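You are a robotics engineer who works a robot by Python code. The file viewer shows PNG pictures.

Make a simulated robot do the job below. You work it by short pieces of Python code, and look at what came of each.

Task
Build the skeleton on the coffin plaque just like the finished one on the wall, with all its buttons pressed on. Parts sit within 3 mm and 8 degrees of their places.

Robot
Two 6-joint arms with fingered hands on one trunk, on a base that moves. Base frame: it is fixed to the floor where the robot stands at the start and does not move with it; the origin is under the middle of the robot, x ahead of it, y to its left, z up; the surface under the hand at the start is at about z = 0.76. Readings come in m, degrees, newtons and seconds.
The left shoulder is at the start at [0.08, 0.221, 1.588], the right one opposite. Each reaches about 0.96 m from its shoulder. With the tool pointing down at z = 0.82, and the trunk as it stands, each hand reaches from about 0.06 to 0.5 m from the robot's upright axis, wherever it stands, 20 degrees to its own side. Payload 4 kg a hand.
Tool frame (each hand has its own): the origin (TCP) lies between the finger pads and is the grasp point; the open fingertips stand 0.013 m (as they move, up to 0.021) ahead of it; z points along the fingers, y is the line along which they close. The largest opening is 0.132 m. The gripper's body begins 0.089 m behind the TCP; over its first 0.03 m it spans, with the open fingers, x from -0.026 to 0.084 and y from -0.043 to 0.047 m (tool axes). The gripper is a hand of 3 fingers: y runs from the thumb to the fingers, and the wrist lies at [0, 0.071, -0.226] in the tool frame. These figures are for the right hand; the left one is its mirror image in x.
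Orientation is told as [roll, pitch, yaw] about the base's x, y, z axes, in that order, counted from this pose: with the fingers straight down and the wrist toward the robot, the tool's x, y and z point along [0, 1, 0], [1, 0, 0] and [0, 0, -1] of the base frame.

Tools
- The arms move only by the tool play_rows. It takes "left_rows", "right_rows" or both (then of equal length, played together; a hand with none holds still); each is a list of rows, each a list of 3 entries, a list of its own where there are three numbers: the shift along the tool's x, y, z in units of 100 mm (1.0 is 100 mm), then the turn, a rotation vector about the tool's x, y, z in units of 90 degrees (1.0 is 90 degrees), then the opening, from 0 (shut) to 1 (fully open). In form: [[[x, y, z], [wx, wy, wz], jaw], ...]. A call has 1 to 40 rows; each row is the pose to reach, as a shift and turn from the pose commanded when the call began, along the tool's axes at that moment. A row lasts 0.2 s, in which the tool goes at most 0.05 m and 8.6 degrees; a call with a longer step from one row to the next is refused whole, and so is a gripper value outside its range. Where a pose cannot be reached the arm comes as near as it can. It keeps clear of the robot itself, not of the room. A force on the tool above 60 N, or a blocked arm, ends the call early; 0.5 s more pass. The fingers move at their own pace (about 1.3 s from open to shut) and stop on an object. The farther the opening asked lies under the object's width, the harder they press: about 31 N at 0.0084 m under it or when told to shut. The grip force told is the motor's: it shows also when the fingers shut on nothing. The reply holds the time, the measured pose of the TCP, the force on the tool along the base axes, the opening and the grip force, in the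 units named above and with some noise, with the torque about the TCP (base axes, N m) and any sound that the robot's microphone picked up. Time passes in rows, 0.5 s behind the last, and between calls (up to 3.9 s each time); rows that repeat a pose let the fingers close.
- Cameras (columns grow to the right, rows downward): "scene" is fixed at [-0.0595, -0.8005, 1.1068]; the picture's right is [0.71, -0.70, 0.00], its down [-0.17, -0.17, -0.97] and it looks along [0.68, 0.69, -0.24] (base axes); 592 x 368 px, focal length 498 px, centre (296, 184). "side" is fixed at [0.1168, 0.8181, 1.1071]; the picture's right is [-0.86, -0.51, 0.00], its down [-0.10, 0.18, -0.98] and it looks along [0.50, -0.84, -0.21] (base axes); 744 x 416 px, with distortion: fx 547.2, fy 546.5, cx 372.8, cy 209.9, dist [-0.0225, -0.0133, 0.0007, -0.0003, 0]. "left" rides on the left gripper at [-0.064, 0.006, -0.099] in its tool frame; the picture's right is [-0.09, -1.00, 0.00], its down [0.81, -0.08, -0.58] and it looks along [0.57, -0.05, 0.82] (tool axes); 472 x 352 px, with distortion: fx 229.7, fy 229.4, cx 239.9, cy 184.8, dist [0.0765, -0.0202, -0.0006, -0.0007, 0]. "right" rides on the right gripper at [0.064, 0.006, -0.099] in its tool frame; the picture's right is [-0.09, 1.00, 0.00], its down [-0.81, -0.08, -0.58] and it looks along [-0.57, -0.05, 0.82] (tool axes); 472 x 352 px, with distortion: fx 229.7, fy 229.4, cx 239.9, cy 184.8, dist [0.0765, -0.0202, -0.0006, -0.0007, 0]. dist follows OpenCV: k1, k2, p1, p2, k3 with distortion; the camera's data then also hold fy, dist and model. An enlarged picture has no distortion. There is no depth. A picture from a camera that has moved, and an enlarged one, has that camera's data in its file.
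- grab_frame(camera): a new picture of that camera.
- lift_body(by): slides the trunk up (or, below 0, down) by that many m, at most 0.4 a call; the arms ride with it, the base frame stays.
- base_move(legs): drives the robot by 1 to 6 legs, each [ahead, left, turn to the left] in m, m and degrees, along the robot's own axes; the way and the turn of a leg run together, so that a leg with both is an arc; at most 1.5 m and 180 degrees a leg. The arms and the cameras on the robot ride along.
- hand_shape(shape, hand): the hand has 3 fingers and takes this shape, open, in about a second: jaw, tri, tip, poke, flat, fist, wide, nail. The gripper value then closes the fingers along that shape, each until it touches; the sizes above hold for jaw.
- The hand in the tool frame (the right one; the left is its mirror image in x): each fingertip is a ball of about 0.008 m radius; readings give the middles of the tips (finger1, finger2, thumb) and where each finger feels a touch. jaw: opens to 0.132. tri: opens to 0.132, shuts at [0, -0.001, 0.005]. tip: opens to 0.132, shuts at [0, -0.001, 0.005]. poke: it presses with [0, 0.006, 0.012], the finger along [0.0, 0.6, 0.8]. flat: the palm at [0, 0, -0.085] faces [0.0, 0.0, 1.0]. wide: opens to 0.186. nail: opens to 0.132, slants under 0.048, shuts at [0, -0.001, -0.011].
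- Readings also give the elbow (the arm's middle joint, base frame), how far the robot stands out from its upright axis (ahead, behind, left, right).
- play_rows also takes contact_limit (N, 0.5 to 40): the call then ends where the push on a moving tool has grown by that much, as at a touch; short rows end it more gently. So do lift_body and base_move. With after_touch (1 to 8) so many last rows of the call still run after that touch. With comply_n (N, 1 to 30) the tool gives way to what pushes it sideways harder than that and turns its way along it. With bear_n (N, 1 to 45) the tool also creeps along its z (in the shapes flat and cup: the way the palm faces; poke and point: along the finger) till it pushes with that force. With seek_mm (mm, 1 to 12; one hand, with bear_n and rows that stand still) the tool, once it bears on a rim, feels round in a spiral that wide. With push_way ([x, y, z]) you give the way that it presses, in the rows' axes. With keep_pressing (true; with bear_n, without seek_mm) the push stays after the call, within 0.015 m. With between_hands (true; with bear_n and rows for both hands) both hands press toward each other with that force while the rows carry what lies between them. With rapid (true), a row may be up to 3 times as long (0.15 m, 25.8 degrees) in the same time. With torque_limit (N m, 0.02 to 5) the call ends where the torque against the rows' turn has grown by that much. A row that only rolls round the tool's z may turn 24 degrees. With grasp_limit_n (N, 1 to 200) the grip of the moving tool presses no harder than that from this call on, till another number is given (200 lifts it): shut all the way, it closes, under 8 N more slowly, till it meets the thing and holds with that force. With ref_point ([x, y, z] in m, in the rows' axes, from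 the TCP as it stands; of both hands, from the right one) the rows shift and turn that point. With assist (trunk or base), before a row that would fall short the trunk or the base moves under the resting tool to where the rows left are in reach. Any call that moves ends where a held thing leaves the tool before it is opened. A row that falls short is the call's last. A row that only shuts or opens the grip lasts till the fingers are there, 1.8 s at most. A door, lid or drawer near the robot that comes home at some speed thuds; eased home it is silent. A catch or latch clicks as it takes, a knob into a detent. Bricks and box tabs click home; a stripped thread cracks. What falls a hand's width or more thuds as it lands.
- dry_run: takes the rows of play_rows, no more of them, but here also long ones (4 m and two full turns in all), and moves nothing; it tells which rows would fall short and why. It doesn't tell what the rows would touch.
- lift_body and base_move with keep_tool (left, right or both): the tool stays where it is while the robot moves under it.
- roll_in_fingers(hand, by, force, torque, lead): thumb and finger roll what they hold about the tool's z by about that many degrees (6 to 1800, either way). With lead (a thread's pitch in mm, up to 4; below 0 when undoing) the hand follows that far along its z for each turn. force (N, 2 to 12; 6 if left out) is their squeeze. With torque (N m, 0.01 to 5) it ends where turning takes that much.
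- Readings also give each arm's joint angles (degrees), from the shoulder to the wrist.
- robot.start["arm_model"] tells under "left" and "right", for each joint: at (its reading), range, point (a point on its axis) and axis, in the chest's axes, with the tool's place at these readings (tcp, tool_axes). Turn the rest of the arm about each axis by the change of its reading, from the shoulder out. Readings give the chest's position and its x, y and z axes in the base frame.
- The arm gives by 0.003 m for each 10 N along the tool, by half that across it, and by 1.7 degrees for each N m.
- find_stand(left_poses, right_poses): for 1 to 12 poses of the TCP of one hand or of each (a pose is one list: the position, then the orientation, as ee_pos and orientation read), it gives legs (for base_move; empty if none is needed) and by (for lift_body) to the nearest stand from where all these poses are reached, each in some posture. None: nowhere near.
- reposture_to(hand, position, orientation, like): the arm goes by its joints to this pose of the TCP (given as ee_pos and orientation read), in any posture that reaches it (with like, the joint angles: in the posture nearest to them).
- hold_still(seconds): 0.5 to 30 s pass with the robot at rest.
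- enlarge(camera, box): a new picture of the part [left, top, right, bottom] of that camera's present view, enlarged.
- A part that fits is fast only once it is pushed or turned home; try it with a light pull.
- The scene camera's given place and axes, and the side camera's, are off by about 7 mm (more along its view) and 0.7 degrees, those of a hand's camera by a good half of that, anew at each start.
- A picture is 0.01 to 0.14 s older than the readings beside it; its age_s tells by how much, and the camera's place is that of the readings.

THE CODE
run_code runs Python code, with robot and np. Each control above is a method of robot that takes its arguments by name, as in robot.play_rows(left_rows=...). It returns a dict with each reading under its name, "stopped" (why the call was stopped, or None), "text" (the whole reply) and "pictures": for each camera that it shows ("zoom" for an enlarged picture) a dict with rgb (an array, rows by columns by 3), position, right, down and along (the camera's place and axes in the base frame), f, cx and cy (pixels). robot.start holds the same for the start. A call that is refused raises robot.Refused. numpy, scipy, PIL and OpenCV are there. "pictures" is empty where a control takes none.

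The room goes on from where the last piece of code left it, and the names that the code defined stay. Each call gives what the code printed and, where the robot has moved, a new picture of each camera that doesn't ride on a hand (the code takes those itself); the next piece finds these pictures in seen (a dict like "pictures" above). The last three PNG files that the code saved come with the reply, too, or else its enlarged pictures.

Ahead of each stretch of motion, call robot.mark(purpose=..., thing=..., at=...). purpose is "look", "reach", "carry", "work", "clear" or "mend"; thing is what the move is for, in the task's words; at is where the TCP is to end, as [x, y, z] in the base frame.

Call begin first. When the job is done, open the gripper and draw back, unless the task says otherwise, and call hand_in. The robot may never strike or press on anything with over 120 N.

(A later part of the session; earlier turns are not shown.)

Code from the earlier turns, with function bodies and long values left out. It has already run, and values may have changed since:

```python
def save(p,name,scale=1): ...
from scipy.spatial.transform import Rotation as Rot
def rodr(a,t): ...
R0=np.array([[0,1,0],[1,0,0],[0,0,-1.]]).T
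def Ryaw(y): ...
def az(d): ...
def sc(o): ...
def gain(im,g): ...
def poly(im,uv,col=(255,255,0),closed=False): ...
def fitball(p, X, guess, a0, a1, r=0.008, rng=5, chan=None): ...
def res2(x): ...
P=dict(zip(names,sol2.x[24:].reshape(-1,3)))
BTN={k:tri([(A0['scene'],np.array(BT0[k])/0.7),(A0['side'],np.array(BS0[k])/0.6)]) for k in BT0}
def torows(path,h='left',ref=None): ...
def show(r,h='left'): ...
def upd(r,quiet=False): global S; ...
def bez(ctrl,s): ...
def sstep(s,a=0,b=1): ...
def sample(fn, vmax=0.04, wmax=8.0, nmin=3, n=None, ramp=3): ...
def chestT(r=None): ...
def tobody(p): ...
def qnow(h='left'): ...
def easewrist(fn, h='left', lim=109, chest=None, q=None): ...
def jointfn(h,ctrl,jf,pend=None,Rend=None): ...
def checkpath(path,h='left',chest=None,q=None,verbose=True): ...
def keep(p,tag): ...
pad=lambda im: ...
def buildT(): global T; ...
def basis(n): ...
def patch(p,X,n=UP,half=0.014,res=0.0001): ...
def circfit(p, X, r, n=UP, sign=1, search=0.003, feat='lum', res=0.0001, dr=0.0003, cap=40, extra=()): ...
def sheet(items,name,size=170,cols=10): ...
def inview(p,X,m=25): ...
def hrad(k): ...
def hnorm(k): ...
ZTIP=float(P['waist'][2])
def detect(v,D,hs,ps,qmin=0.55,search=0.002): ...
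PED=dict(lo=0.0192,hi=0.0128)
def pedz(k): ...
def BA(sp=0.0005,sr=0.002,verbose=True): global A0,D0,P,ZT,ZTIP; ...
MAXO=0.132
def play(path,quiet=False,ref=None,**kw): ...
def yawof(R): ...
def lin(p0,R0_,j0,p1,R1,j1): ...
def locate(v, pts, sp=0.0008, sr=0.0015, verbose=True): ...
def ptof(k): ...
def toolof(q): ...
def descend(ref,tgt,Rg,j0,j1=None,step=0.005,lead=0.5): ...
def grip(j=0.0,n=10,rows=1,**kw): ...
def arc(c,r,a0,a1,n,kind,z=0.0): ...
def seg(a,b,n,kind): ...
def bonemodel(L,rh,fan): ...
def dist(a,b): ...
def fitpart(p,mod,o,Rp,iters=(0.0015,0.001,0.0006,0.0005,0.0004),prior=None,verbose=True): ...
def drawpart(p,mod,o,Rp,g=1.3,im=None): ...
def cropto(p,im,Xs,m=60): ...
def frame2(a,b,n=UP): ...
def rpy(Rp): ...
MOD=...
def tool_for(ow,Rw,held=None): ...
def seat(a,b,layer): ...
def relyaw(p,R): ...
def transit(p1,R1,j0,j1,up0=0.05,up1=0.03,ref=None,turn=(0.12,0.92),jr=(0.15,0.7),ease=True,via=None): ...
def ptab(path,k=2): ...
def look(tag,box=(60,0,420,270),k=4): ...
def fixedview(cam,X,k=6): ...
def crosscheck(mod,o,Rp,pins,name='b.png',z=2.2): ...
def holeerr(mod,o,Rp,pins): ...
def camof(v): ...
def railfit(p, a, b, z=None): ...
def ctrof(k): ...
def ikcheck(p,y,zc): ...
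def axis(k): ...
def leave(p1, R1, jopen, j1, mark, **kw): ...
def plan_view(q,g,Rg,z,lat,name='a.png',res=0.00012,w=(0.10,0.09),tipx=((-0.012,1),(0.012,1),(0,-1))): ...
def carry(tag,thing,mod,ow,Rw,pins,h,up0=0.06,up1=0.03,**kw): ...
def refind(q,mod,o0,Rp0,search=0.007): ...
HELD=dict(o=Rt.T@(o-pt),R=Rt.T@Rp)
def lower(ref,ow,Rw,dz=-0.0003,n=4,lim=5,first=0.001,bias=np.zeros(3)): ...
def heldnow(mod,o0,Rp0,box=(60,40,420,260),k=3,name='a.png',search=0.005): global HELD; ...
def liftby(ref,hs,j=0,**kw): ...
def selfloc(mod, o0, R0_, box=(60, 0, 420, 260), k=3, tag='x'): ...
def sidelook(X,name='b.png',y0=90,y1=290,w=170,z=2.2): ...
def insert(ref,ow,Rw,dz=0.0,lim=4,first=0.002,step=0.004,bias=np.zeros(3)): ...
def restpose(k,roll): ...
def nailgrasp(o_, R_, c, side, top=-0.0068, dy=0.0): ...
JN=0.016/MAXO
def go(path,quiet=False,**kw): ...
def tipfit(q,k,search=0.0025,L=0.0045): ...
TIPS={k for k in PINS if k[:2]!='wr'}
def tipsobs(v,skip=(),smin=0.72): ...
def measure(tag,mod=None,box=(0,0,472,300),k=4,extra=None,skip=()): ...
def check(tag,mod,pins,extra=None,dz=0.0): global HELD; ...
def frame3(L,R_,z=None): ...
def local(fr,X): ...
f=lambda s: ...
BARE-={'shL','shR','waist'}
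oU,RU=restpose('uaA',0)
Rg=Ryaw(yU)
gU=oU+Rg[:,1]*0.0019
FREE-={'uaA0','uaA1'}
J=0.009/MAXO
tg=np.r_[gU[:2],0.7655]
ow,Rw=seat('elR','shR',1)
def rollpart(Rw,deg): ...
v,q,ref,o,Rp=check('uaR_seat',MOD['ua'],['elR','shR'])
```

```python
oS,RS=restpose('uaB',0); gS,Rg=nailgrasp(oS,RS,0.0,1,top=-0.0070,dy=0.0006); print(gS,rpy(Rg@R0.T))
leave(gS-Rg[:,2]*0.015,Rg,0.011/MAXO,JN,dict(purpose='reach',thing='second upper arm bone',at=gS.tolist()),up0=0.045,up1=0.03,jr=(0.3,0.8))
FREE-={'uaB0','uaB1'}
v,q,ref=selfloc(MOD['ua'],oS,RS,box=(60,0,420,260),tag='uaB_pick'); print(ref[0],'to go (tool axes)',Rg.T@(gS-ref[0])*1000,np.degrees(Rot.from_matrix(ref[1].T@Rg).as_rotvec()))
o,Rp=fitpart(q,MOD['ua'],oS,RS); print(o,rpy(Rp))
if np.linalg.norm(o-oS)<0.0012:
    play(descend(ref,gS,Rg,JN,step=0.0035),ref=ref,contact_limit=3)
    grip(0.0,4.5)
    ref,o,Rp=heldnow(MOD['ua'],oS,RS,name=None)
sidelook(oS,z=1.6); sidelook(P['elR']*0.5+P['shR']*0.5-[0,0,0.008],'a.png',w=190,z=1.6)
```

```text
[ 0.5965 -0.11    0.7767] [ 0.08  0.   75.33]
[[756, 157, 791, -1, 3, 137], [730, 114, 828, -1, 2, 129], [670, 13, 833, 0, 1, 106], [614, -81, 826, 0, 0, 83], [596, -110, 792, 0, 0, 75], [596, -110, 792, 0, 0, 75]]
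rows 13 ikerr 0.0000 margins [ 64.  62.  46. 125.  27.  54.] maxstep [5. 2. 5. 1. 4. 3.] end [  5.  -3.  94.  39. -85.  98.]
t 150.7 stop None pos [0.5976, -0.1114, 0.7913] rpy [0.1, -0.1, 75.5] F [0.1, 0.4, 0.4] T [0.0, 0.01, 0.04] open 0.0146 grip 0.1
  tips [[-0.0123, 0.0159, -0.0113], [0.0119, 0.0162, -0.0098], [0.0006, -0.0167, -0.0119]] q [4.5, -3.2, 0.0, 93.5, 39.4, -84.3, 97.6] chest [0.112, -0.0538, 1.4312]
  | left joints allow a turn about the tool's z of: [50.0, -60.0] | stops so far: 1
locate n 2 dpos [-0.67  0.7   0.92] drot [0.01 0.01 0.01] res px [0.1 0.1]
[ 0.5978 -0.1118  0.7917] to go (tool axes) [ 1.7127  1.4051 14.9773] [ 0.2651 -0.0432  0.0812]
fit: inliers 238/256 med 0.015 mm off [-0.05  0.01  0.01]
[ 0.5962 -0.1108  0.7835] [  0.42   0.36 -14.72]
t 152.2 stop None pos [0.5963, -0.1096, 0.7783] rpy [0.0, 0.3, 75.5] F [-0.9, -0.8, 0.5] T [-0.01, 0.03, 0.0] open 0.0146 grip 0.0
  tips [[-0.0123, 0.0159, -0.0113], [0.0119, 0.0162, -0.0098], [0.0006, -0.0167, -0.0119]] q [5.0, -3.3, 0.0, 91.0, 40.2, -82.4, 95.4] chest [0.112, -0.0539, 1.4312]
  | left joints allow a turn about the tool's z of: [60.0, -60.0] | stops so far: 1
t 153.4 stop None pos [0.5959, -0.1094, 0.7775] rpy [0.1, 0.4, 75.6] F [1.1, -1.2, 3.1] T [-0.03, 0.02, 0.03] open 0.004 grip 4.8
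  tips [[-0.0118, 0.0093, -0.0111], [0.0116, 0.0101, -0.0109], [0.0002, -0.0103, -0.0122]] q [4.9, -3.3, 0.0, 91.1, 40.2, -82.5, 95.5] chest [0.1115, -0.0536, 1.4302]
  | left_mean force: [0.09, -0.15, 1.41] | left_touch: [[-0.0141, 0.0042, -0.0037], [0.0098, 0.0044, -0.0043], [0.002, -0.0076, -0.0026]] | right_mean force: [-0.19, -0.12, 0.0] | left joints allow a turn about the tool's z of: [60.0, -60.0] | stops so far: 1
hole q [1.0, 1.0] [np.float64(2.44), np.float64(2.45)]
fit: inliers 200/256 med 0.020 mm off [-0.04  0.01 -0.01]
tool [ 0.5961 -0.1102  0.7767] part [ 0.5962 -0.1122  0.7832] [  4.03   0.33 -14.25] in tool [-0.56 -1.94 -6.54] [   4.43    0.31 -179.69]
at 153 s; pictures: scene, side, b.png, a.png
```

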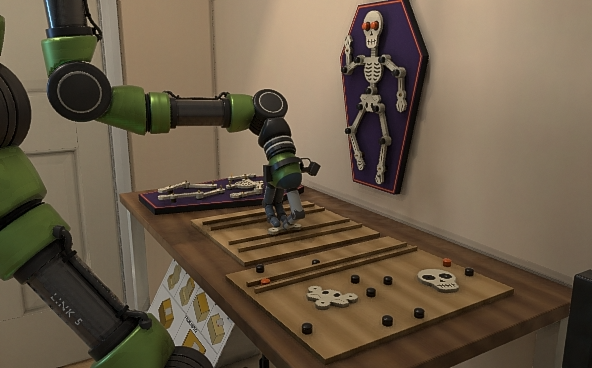

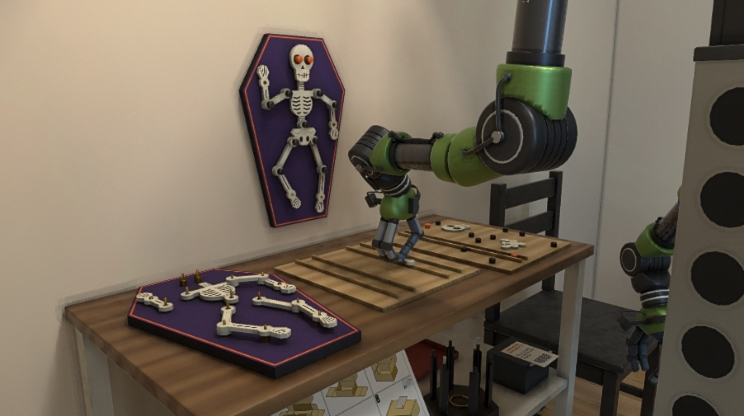

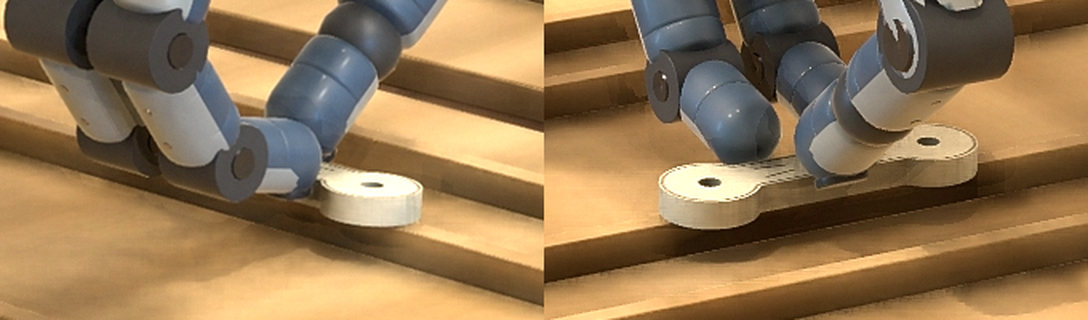

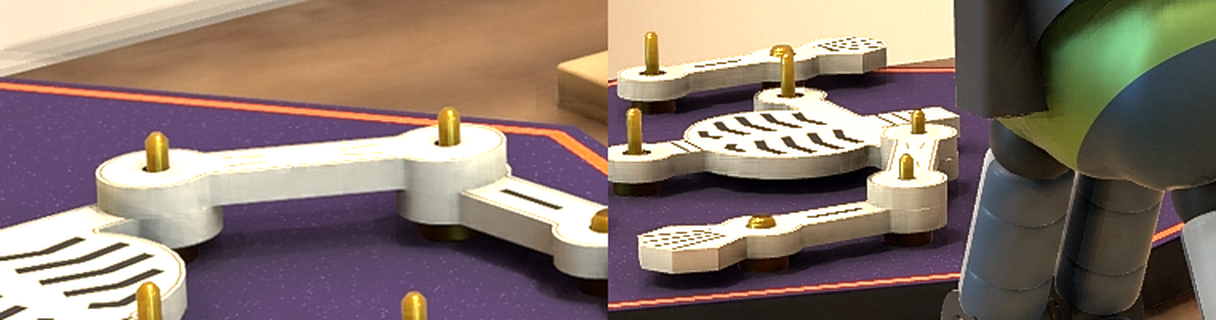

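```python
HELD['o'][2]=-0.006
ow,Rw=seat('shL','elL',1)
v,q,ref,o,Rp=carry('uaL_hover','second upper arm bone',MOD['ua'],ow,rollpart(Rw,2.0),['shL','elL'],0.019,up0=0.06,up1=0.028)
```

```text
[[596, -109, 789, 0, 0, 76], [629, -43, 828, 0, 1, 91], [670, 40, 834, 0, 1, 116], [711, 123, 835, 0, 2, 140], [750, 201, 833, 0, 2, 164], [782, 267, 825, 0, 2, -172], [788, 279, 809, 0, 2, -169]]
rows 18 ikerr 0.0000 margins [ 58.  61.  44. 124.  27.   5.] maxstep [5. 2. 4. 5. 4. 8.] end [ 49.  12.  79.   8. -49. 167.]
t 157.6 stop None pos [0.7904, 0.2798, 0.8102] rpy [-0.2, 2.6, -169.6] F [0.4, 1.1, -0.9] T [-0.03, -0.01, 0.0] open 0.0024 grip 4.4
  tips [[-0.0118, 0.0093, -0.0111], [0.0121, 0.0095, -0.0097], [0.0002, -0.0103, -0.0122]] q [49.2, 11.3, 0.0, 78.6, 9.1, -48.0, 166.1] chest [0.1142, -0.0524, 1.4305]
  | left_touch: [[-0.0132, 0.0048, -0.0024], [0.0103, 0.0034, -0.0021], [0.0019, -0.0083, -0.0022]] | left joints allow a turn about the tool's z of: [340.0, 0.0] | stops so far: 1
['p_eyeL', 'p_eyeR'] tips ['eyeL', 'eyeR', 'hipL', 'shR']
locate n 6 dpos [ 1.02  0.76 -0.22] drot [ 0.01 -0.03  0.04] res px [0.8 0.6 0.6 0.9 0.1 0.4]
hole q [1.0, 0.94] [np.float64(2.46), np.float64(2.44)]
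fit: inliers 202/256 med 0.019 mm off [-0.03  0.02  0.02]
slip mm [-0.02  0.14  0.16] deg [-0.88  0.21  0.05]
tool [0.7911 0.2775 0.8086] part [0.7925 0.2783 0.8146] [  2.63   0.31 100.78] in tool [-0.6 -1.8 -5.8]
hole-pin mm {'shL': [2.58, -1.7, 9.89], 'elL': [2.73, -1.69, 9.58]}
at 158 s; pictures: scene, side, b.png
```

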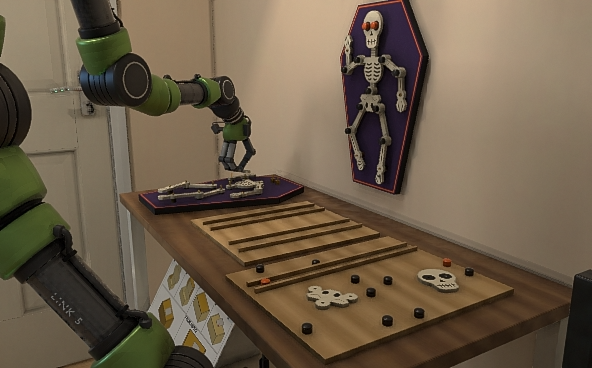

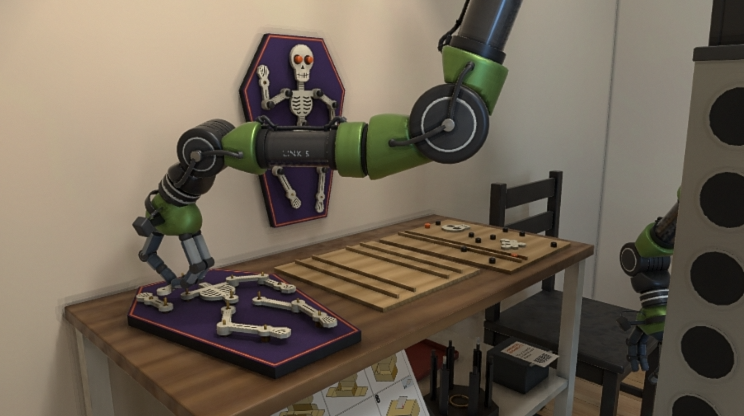

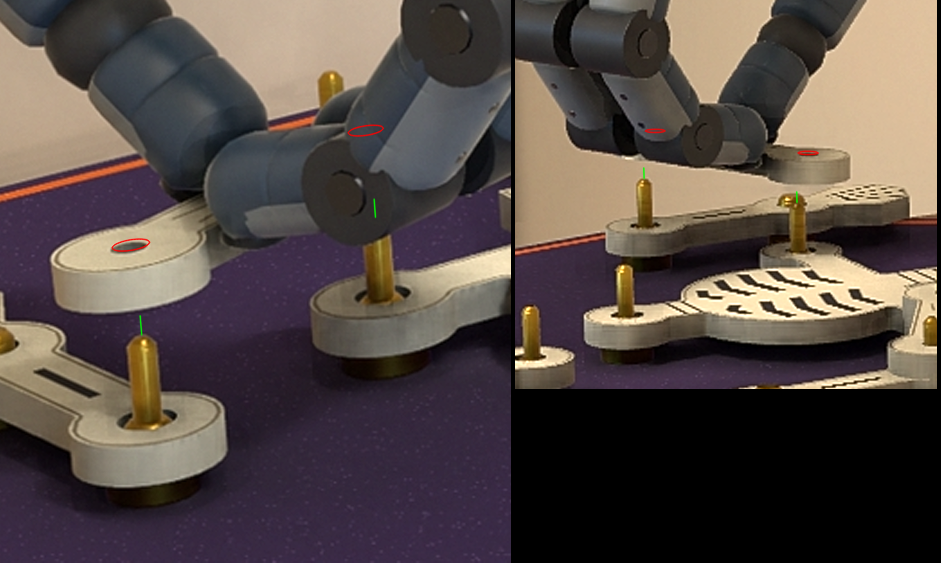

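```python
insert(ref,ow,rollpart(Rw,2.0),dz=0.0005,first=0.001,lim=3,step=0.003)
v,q,ref,o,Rp=check('uaL_seat',MOD['ua'],['shL','elL']); print('seat z',ow[2])
```

```text
t 159.5 stop None pos [0.7866, 0.2795, 0.7913] rpy [-0.6, 3.1, -169.6] F [1.1, -0.5, 0.2] T [0.01, 0.0, 0.01] open 0.0024 grip 4.7
  tips [[-0.0118, 0.0093, -0.0111], [0.0121, 0.0095, -0.0097], [0.0002, -0.0103, -0.0122]] q [49.5, 11.1, 0.0, 75.8, 9.7, -44.6, 164.9] chest [0.1144, -0.0524, 1.4305]
  | left_touch: [[-0.0149, 0.0046, -0.0029], [0.0097, 0.0038, -0.0026], [0.0005, -0.0077, -0.0024]] | left joints allow a turn about the tool's z of: [340.0, 0.0] | stops so far: 1
['p_eyeL', 'p_eyeR'] tips ['eyeL']
locate n 3 dpos [-0.76  0.07  0.89] drot [0.01 0.02 0.  ] res px [0.7 0.4 1.3]
hole q [0.7, 0.64] [np.float64(2.49), np.float64(2.45)]
fit: inliers 146/256 med 0.021 mm off [-0.04 -0.    0.02]
slip mm [-0.08  0.08  0.1 ] deg [ 1.91  1.26 -0.33]
tool [0.7876 0.2795 0.7906] part [0.7888 0.2803 0.7964] [  0.43   1.29 100.97] in tool [-0.6 -1.7 -5.7]
hole-pin mm {'shL': [-0.89, 0.29, -7.83], 'elL': [-0.9, 0.25, -9.03]}
seat z 0.7961007128458183
at 160 s; pictures: scene, side, b.png
```

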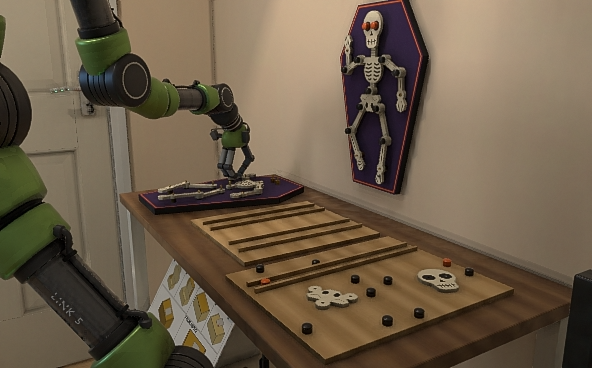

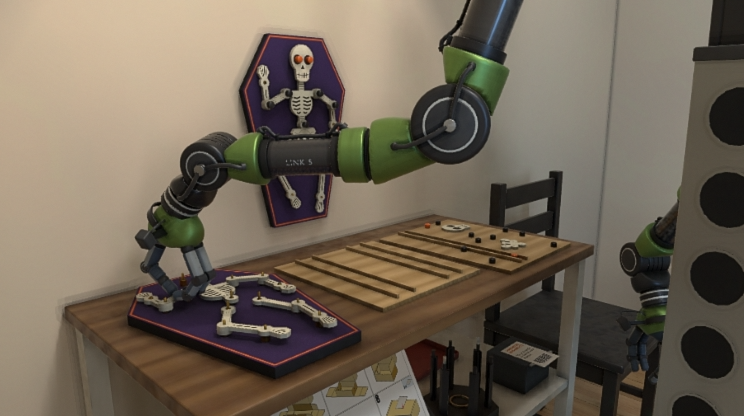

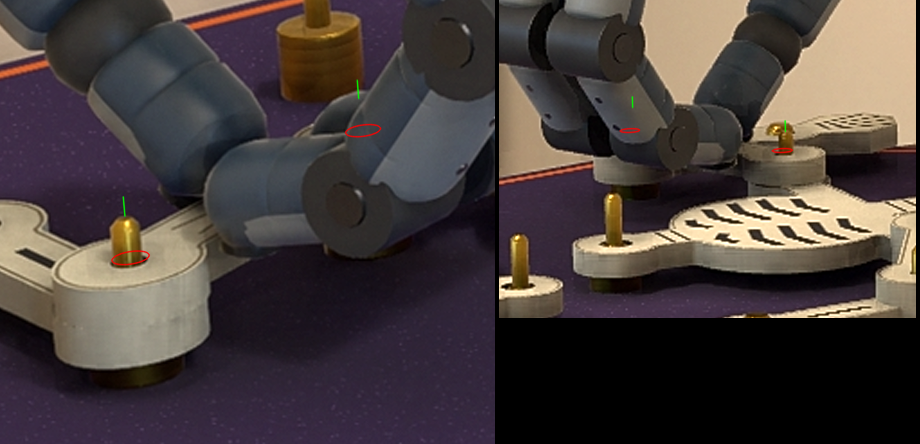

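```python
oP,RP=frame3(P['pvB'],P['pvA']); print(oP,rpy(RP),local((oP,RP),P['pvW'].copy()))
Rg=Ryaw(az(-RP[:,0])); gP=oP+RP[:,0]*0.0082-RP[:,1]*0.018; JP=0.037/MAXO
leave(np.r_[gP[:2],0.789],Rg,0.011/MAXO,JP,dict(purpose='reach',thing='pelvis',at=[float(gP[0]),float(gP[1]),0.768]),up0=0.05,up1=0.035,jr=(0.3,0.8))
FREE-={'pvA','pvB','pvW'}
v,q,ref=selfloc(MOD['pv'],oP,RP,box=(30,0,450,260),tag='pv_pick'); print(ref[0],'to go (tool axes)',Rg.T@(gP-ref[0])*1000,np.degrees(Rot.from_matrix(ref[1].T@Rg).as_rotvec()))
o,Rp=fitpart(q,MOD['pv'],oP,RP); print(o,rpy(Rp))
plan_view(q,gP,Rg,oP[2],(0.0265,0.0215),w=(0.11,0.13),res=0.0002); sidelook(ref[0],z=2,w=190)
```

```text
[ 0.4561 -0.3603  0.7759] [   0.      0.   -161.21] [ 0.036 -0.     0.   ]
[[787, 280, 791, -1, 3, -170], [761, 234, 827, -1, 3, -177], [713, 146, 835, 0, 3, 160], [665, 59, 837, 0, 2, 136], [618, -27, 838, 0, 2, 113], [571, -113, 837, 0, 1, 89], [526, -194, 835, 0, 1, 66], [484, -271, 830, 0, 0, 42], [447, -338, 813, 0, 0, 20], [443, -346, 789, 0, 0, 19]]
rows 27 ikerr 0.0000 margins [ 58.  55.  37. 124.  19.   4.] maxstep [5. 4. 6. 4. 3. 7.] end [-34.  17.  69.  39. -92.  81.]
t 166.0 stop None pos [0.4438, -0.3472, 0.7874] rpy [0.1, 0.1, 19.1] F [0.1, 0.1, -0.3] T [0.0, 0.04, 0.0] open 0.0347 grip 0.2
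  tips [[-0.0122, 0.0265, -0.0092], [0.0124, 0.0263, -0.011], [-0.0011, -0.0274, -0.0109]] q [-33.8, 16.8, 0.0, 68.0, 39.5, -91.5, 80.0] chest [0.1117, -0.0553, 1.4312]
  | left joints allow a turn about the tool's z of: [60.0, -80.0] | stops so far: 1
locate n 3 dpos [0.22 0.09 0.97] drot [ 0.01  0.02 -0.03] res px [0.2 0.1 0.3]
[ 0.4437 -0.3471  0.7876] to go (tool axes) [ 1.5918 -0.7632 11.6926] [-0.0848 -0.1126  0.2292]
fit: inliers 259/270 med 0.027 mm off [-0.04  0.05  0.  ]
[ 0.4561 -0.3603  0.776 ] [   0.09   -0.05 -161.16]
at 166 s; pictures: scene, side, a.png, b.png
```

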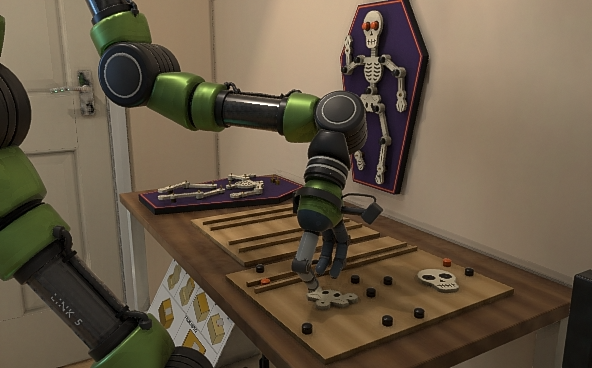

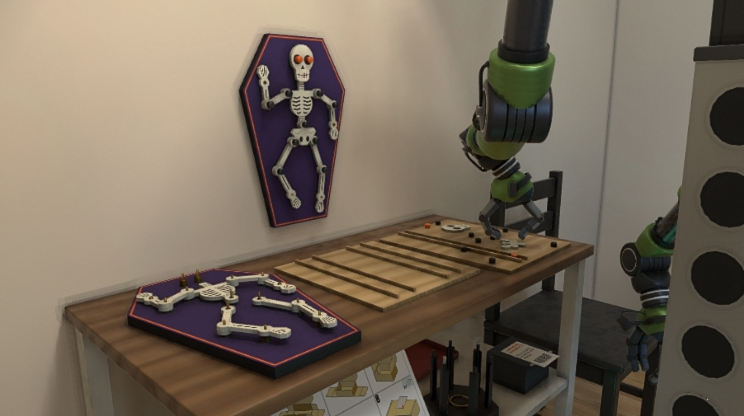

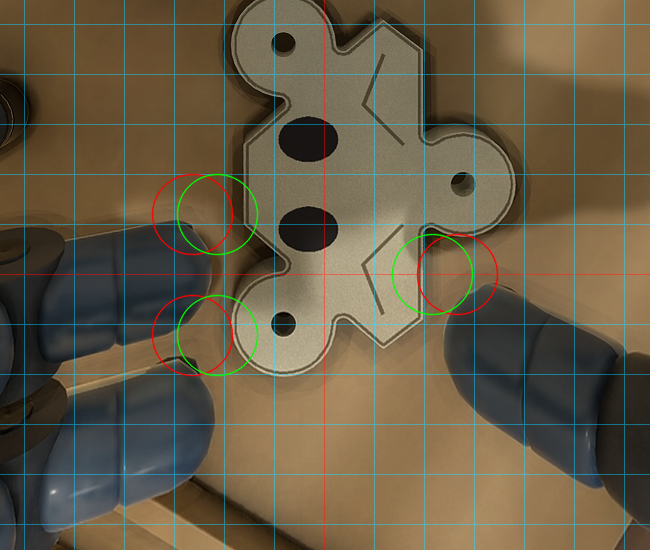

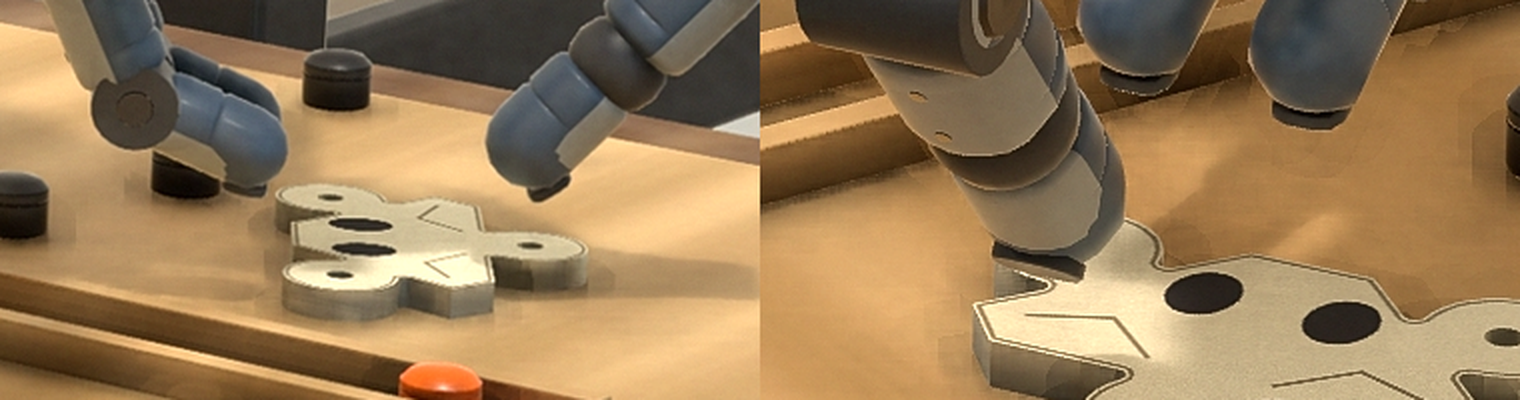

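```python
print('ref',ref,'gP',gP,'JP',JP,'oP',oP)
print(np.round(RP,3)); print(np.round(Rg,3))
v=robot.grab_frame(camera='left')
from PIL import Image
Image.fromarray(v['pictures']['left']['rgb']).resize((944,704),Image.BICUBIC).save('l.png')
```

```text
ref (array([ 0.4437, -0.3471,  0.7876]), array([[-0.3259,  0.9454, -0.002 ],
       [ 0.9454,  0.3259,  0.0014],
       [ 0.002 , -0.0015, -1.    ]])) gP [ 0.4425 -0.3459  0.7759] JP 0.2803030303030303 oP [ 0.4561 -0.3603  0.7759]
[[-0.947  0.322  0.   ]
 [-0.322 -0.947  0.   ]
 [ 0.     0.     1.   ]]
[[-0.322  0.947  0.   ]
 [ 0.947  0.322  0.   ]
 [ 0.     0.    -1.   ]]
at 166 s; pictures: l.png
```

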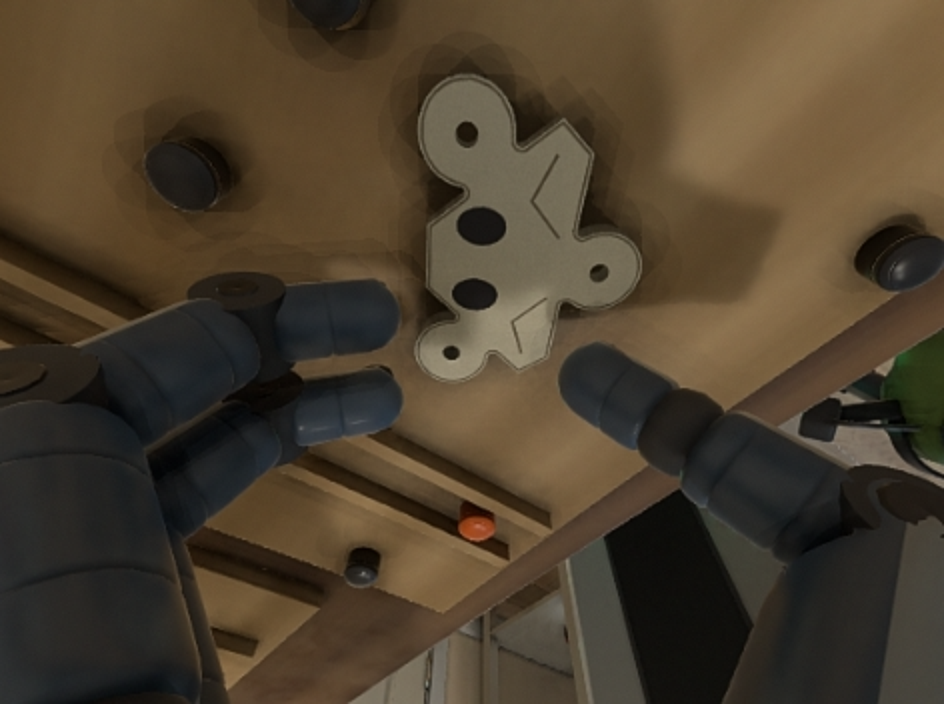

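```python
Image.new('RGB',(8,8)).save('z.png')
```

```text
at 166 s; pictures: z.png
```

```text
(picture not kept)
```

```python
print({k:np.round(v,4).tolist() for k,v in P.items()})
print(BTN, FREE, BARE, TIPS, HELD, PED)
Image.new('RGB',(8,8)).save('z.png')
```

```text
{'anL': [0.5858, 0.3029, 0.802], 'anR': [0.5501, 0.2272, 0.8019], 'cFL': [0.5254, 0.3555, 0.7783], 'cFR': [0.4894, 0.2104, 0.7783], 'cHL': [0.9176, 0.2555, 0.7783], 'cHR': [0.8829, 0.115, 0.7783], 'cSL': [0.8241, 0.3461, 0.7783], 'cSR': [0.7579, 0.0788, 0.7783], 'elL': [0.7848, 0.3054, 0.8018], 'elR': [0.7383, 0.1358, 0.8019], 'eyeL': [0.8556, 0.2104, 0.8018], 'eyeR': [0.8488, 0.1833, 0.8019], 'faA0': [0.5317, -0.0849, 0.7838], 'faA1': [0.5108, -0.1234, 0.7838], 'faB0': [0.6901, -0.1809, 0.7838], 'faB1': [0.6468, -0.173, 0.7838], 'hipL': [0.6925, 0.2656, 0.8018], 'hipR': [0.6789, 0.2113, 0.8018], 'knL': [0.6454, 0.32, 0.8018], 'knR': [0.6074, 0.204, 0.8018], 'pvA': [0.4471, -0.3338, 0.7759], 'pvB': [0.4651, -0.3868, 0.7759], 'pvW': [0.422, -0.3719, 0.7759], 'rbA': [0.6798, -0.2845, 0.7839], 'rbB': [0.6613, -0.3664, 0.7839], 'rbW': [0.6063, -0.3108, 0.7839], 'shA0': [0.5653, 0.0115, 0.7868], 'shA1': [0.5996, -0.0395, 0.78], 'shB0': [0.7277, -0.027, 0.7868], 'shB1': [0.6777, -0.0629, 0.7799], 'shL': [0.7947, 0.2545, 0.8018], 'shR': [0.7743, 0.1731, 0.8019], 'skA': [0.6019, -0.432, 0.7759], 'skB': [0.6253, -0.4474, 0.7759], 't1BL': [0.8044, 0.0287, 0.7694], 't1FL': [0.5148, 0.102, 0.7694], 't1FR': [0.4471, -0.168, 0.7694], 't2BL': [0.7302, -0.2618, 0.7694], 't2BR': [0.6703, -0.5368, 0.7694], 't2FL': [0.3915, -0.1876, 0.7694], 't2FR': [0.33, -0.4601, 0.7694], 'thA0': [0.5394, 0.0662, 0.7757], 'thA1': [0.6109, 0.0594, 0.7757], 'thB0': [0.7355, -0.1452, 0.7839], 'thB1': [0.7536, -0.0759, 0.7766], 'uaA0':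 [0.6698, 0.0329, 0.7757], 'uaA1': [0.7215, 0.0288, 0.7758], 'uaB0': [0.5711, -0.1042, 0.7838], 'uaB1': [0.6214, -0.1174, 0.7837], 'waist': [0.7205, 0.2298, 0.8019], 'wrL': [0.8281, 0.2985, 0.7916], 'wrR': [0.6948, 0.1427, 0.7915]}
{'b1': array([ 0.4396, -0.2169,  0.7753]), 'b2': array([ 0.5199, -0.2666,  0.775 ]), 'o1': array([ 0.4086, -0.2651,  0.7751]), 'b3': array([ 0.518 , -0.3523,  0.7752]), 'b4': array([ 0.5496, -0.3918,  0.7754]), 'b5': array([ 0.4981, -0.3977,  0.7753]), 'o2': array([ 0.6781, -0.4206,  0.7752]), 'b6': array([ 0.6687, -0.4649,  0.7752]), 'b7': array([ 0.4935, -0.4815,  0.7754]), 'b8': array([ 0.446 , -0.4633,  0.7752]), 'b9': array([ 0.358 , -0.4027,  0.7755])} set() {'eyeR', 'eyeL'} {'knR', 'anR', 'eyeR', 'anL', 'shR', 'eyeL', 'elL', 'hipL', 'elR', 'hipR', 'knL', 'waist', 'shL'} {'o': array([-0.0006, -0.0017, -0.0057]), 'R': array([[-0.9995,  0.008 , -0.0317],
       [ 0.0099,  0.9982, -0.0591],
       [ 0.0312, -0.0594, -0.9977]])} {'lo': np.float64(0.018002548312814823), 'hi': np.float64(0.011738626528974805)}
at 166 s; pictures: z.png
```

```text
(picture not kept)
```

```python
Image.new('RGB',(8,8)).save('z.png')
```

```text
at 166 s; pictures: z.png
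```

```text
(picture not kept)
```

```python
gP2=gP-RP[:,0]*0+(-RP[:,1])*0.0007
print(gP2, 'holes', oP+MOD['pv']['holes']@RP.T)
robot.mark(purpose='reach',thing='pelvis',at=[float(gP2[0]),float(gP2[1]),0.7715])
r=play(descend(ref,np.r_[gP2[:2],0.7655],Rg,JP,step=0.0035),ref=ref,contact_limit=3)
r=grip(0.0,5,bear_n=3)
ref,o,Rp=heldnow(MOD['pv'],oP,RP)
```

```text
[ 0.4423 -0.3452  0.7759] holes [[ 0.4651 -0.3868  0.7759]
 [ 0.4471 -0.3338  0.7759]
 [ 0.4221 -0.3718  0.7759]]
t 168.2 stop stopped in row 7 (left hand): the force on the tool changed by as much as was asked; the commanded pose now lies on the row's line, as far along as the tool got pos [0.442, -0.3455, 0.7672] rpy [0.1, 0.3, 19.0] F [-0.4, -0.4, 0.0] T [0.0, -0.03, -0.01] open 0.0367 grip 0.0
  tips [[-0.0119, 0.0259, -0.0109], [0.0124, 0.0263, -0.011], [0.0002, -0.0282, -0.012]] q [-33.7, 17.0, 0.0, 64.2, 39.6, -88.9, 77.7] chest [0.1118, -0.0556, 1.4312]
  | left joints allow a turn about the tool's z of: [260.0, -80.0] | stops so far: 1 | stopped in row 7 (left hand): the force on the tool changed by as much as was asked; the commanded pose now lies on the row's line, as far along as the tool got
t 169.5 stop None pos [0.4446, -0.3457, 0.7696] rpy [0.0, 0.3, 19.0] F [-1.0, 0.5, 4.9] T [-0.04, 0.04, -0.02] open 0.0293 grip 4.7
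  tips [[-0.0122, 0.0206, -0.0119], [0.0115, 0.0232, -0.0109], [-0.0001, -0.0201, -0.0131]] q [-33.7, 17.2, 0.0, 64.2, 39.7, -88.9, 77.8] chest [0.1113, -0.055, 1.4313]
  | left_touch: [[-0.0121, 0.015, -0.0044], [0.0098, 0.0183, -0.0045], [0.0004, -0.0208, -0.0049]] | left joints allow a turn about the tool's z of: [260.0, -80.0] | stops so far: 1
hole q [0.89, 1.0, 0.83] [np.float64(2.44), np.float64(2.45), np.float64(2.45)]
fit: inliers 235/270 med 0.024 mm off [-0.03  0.05  0.  ]
tool [ 0.4436 -0.3468  0.7682] part [ 0.4576 -0.3622  0.7752] [   0.02   -0.08 -161.35] in tool [-19.2    8.15  -7.13] [ 0.01  0.19 89.57]
at 170 s; pictures: scene, side, a.png
```

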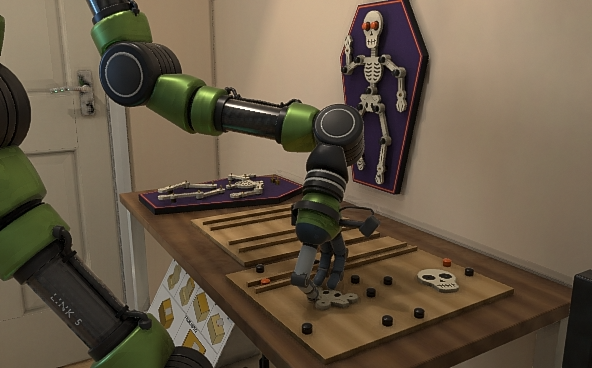

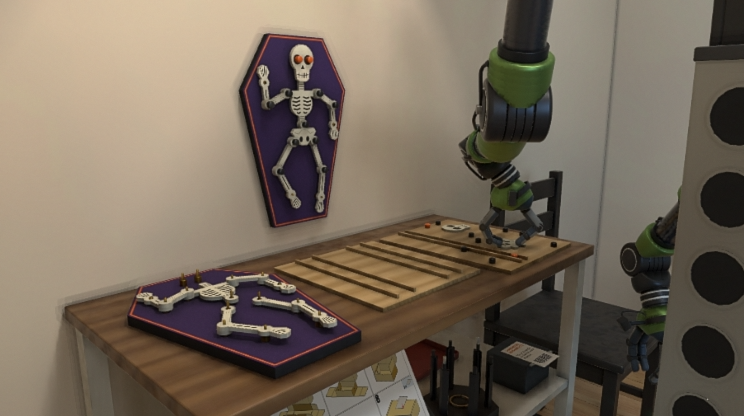

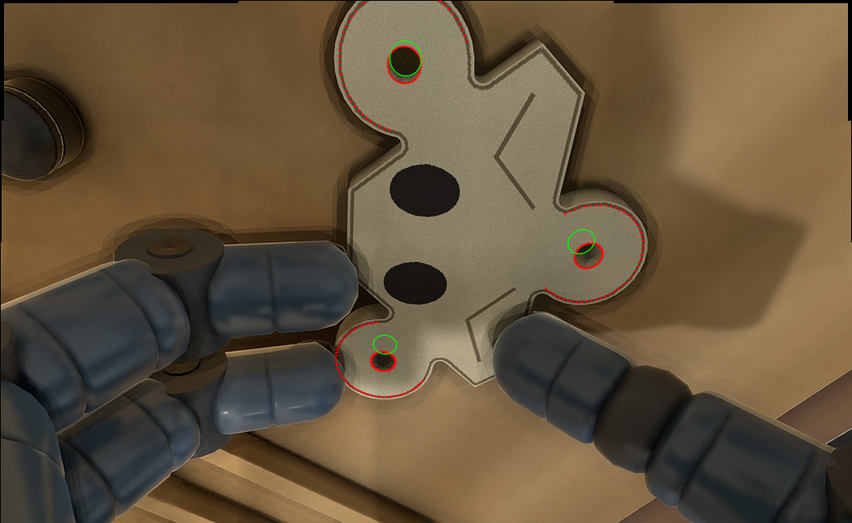

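```python
ow,Rw=frame3(P['hipL'],P['hipR'],ZTIP-PED['hi']+0.006)
print(ow,rpy(Rw)); holeerr(MOD['pv'],ow,Rw,['hipL','hipR','waist'])
robot.mark(purpose='carry',thing='pelvis',at=tool_for(ow,Rw)[0].tolist())
r=liftby(ref,[0.005,0.012])
pt,Rt=ref[0]+[0,0,0.012],ref[1]
ref,o,Rp=heldnow(MOD['pv'],pt+Rt@HELD['o'],Rt@HELD['R'])
```

```text
[0.6857 0.2385 0.7961] [  0.     0.   -14.05]
hole-pin mm {'hipL': [0.0, 0.0, -8.73], 'hipR': [0.0, 0.0, -8.69], 'waist': [0.0, 0.0, -8.76]}
t 170.5 stop None pos [0.4431, -0.3449, 0.78] rpy [0.1, 0.2, 19.0] F [-0.4, -0.4, -0.7] T [0.01, -0.03, 0.01] open 0.0277 grip 5.1
  tips [[-0.0122, 0.021, -0.0114], [0.0115, 0.0232, -0.0109], [-0.0001, -0.0215, -0.013]] q [-33.8, 16.5, 0.0, 67.0, 39.6, -90.6, 79.2] chest [0.1116, -0.0555, 1.4312]
  | left_touch: [[-0.0137, 0.0159, -0.0042], [0.0092, 0.0181, -0.0038], [0.0003, -0.0196, -0.0033]] | left joints allow a turn about the tool's z of: [70.0, -80.0] | stops so far: 1
hole q [0.74, 0.87, 0.89] [np.float64(2.42), np.float64(2.44), np.float64(2.42)]
fit: inliers 225/270 med 0.025 mm off [-0.03  0.05  0.  ]
tool [ 0.4428 -0.3458  0.7794] part [ 0.4562 -0.3614  0.7858] [  -0.63    0.64 -161.16] in tool [-19.14   7.62  -6.43] [-0.51  0.78 89.76]
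at 171 s; pictures: scene, side, a.png
```

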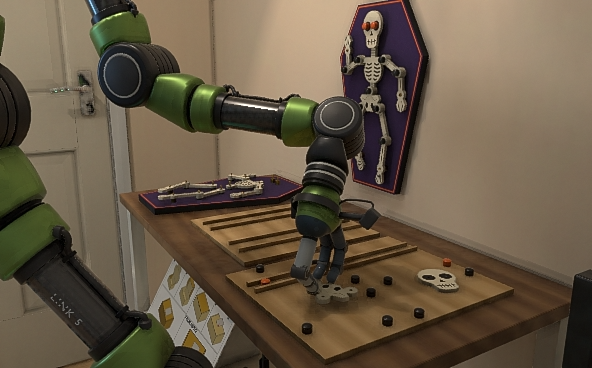

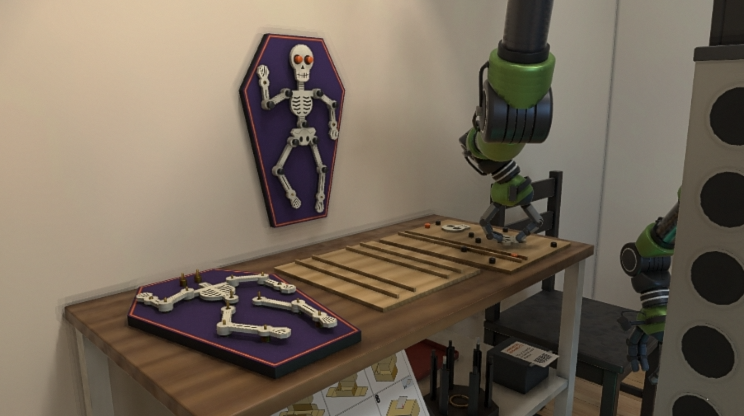

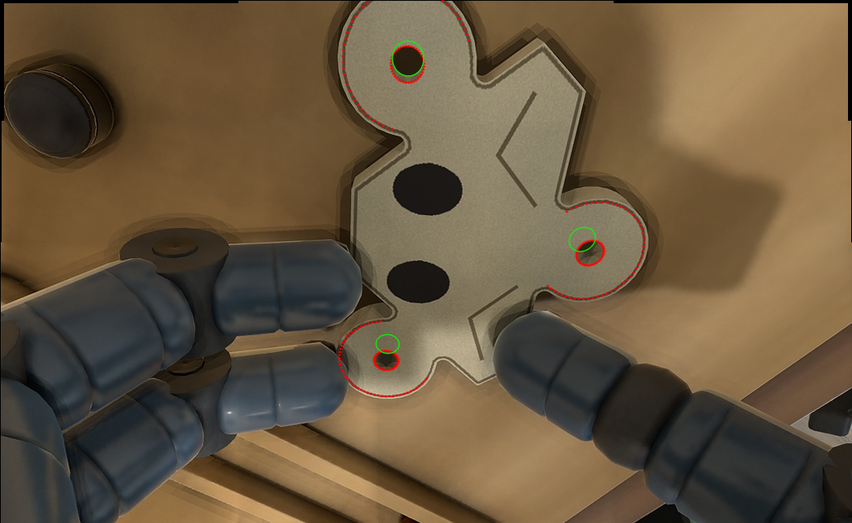

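```python
HELD['o'][2]=-0.006
v,q,ref,o,Rp=carry('pv1','pelvis',MOD['pv'],ow,Rw,['hipL','hipR','waist'],0.019)
save(drawpart(q,MOD['pv'],o,Rp),'a.png',0.6)
```

```text
[[443, -345, 791, 0, 0, 19], [477, -268, 828, 0, 0, 34], [518, -173, 835, 0, 0, 59], [559, -79, 837, 0, 0, 83], [600, 14, 837, 0, 1, 108], [638, 103, 836, 0, 1, 132], [673, 183, 830, 0, 1, 157], [689, 218, 809, -1, 1, 166], [689, 218, 809, -1, 1, 166]]
rows 22 ikerr 0.0000 margins [ 57.  53.  36. 123.  17.  32.] maxstep [6. 5. 8. 3. 4. 5.] end [ 50.  -4.  98.  25. -61. 139.]
t 175.4 stop None pos [0.6892, 0.2172, 0.8117] rpy [-0.7, 1.0, 166.0] F [0.5, -0.3, -0.4] T [0.0, 0.02, 0.01] open 0.0275 grip 4.8
  tips [[-0.0122, 0.021, -0.0114], [0.0117, 0.0226, -0.0101], [-0.0001, -0.0215, -0.013]] q [50.1, -4.3, 0.0, 97.5, 25.6, -60.2, 138.0] chest [0.1125, -0.0529, 1.4313]
  | left_touch: [[-0.0131, 0.0157, -0.0048], [0.0093, 0.0175, -0.0028], [-0.002, -0.0196, -0.0031]] | left joints allow a turn about the tool's z of: [90.0, -20.0] | stops so far: 1
[] tips ['elR', 'shR']
locate n 2 dpos [0.62 0.41 0.01] drot [ 0.01 -0.02  0.  ] res px [0.1 0.1]
hole q [1.0, 1.0, 0.99] [np.float64(2.5), np.float64(2.44), np.float64(2.48)]
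fit: inliers 238/270 med 0.023 mm off [-0.03  0.05  0.  ]
slip mm [-0.22 -0.05 -0.72] deg [ 0.08 -1.68  0.13]
tool [0.69   0.2161 0.8098] part [0.6871 0.2367 0.8166] [  1.88  -0.37 -14.26] in tool [-19.4   7.6  -6.7]
hole-pin mm {'hipL': [1.55, -1.71, 12.71], 'hipR': [1.37, -1.63, 10.91], 'waist': [1.42, -1.8, 11.99]}
at 175 s; pictures: scene, side, b.png, a.png
```

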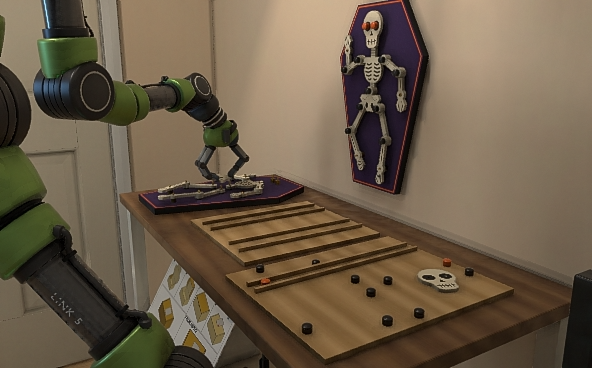

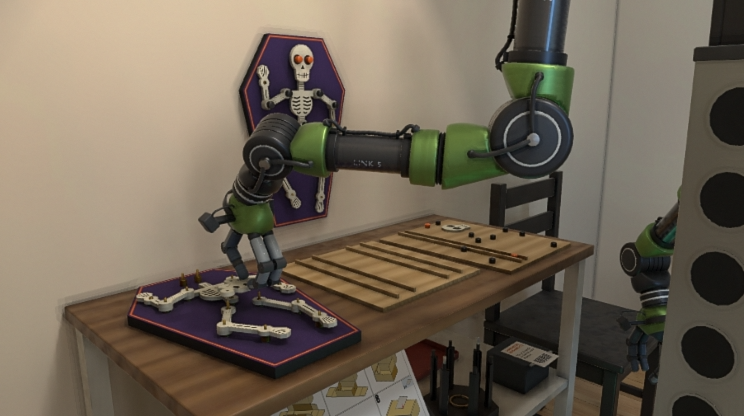

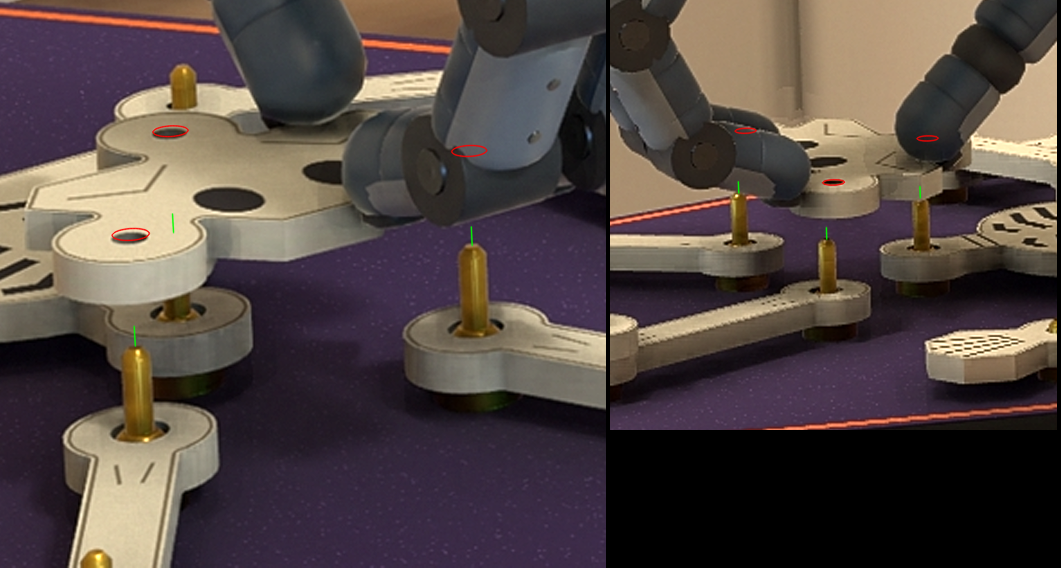

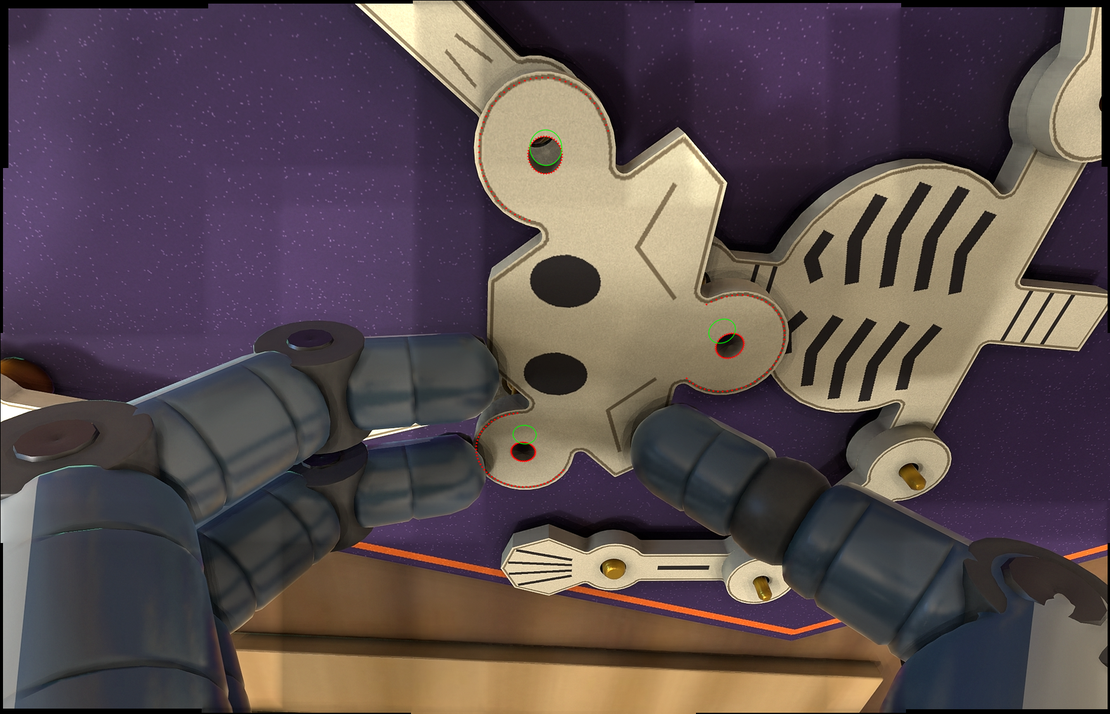

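```python
r=insert(ref,ow,Rw,dz=0.0005,first=0.0015,lim=3)
v,q,ref,o,Rp=check('pv2',MOD['pv'],['hipL','hipR','waist'])
save(drawpart(q,MOD['pv'],o,Rp),'a.png',0.6)
```

```text
t 176.9 stop stopped in row 5 (left hand): the force on the tool changed by as much as was asked; the commanded pose now lies on the row's line, as far along as the tool got pos [0.6888, 0.2186, 0.801] rpy [1.2, 0.7, 165.9] F [0.0, 0.6, 0.3] T [0.0, -0.04, -0.01] open 0.0275 grip 4.7
  tips [[-0.0122, 0.021, -0.0114], [0.0117, 0.0226, -0.0101], [-0.0003, -0.0213, -0.0133]] q [51.1, -3.3, 0.0, 95.0, 27.4, -60.5, 136.9] chest [0.1124, -0.0527, 1.4313]
  | left_touch: [[-0.0142, 0.0162, -0.004], [0.0088, 0.0185, -0.0031], [-0.0001, -0.0194, -0.0033]] | left joints allow a turn about the tool's z of: [90.0, -20.0] | stops so far: 1 | stopped in row 5 (left hand): the force on the tool changed by as much as was asked; the commanded pose now lies on the row's line, as far along as the tool got
[] tips ['elR', 'shR']
locate n 2 dpos [0.5  0.27 0.44] drot [ 0.01 -0.01  0.01] res px [0.2 0.2]
hole q [1.0, 0.99, 0.99] [np.float64(2.48), np.float64(2.42), np.float64(2.47)]
fit: inliers 232/270 med 0.021 mm off [-0.03  0.04  0.  ]
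slip mm [ 0.13  0.48 -0.21] deg [ 0.36 -1.85 -0.26]
tool [0.6894 0.2176 0.8001] part [0.6862 0.2384 0.8065] [  1.82  -0.35 -14.04] in tool [-19.2   8.1  -6.9]
hole-pin mm {'hipL': [0.5, -0.04, 2.57], 'hipR': [0.53, -0.02, 0.83], 'waist': [0.52, -0.02, 1.87]}
at 177 s; pictures: scene, side, b.png, a.png
```

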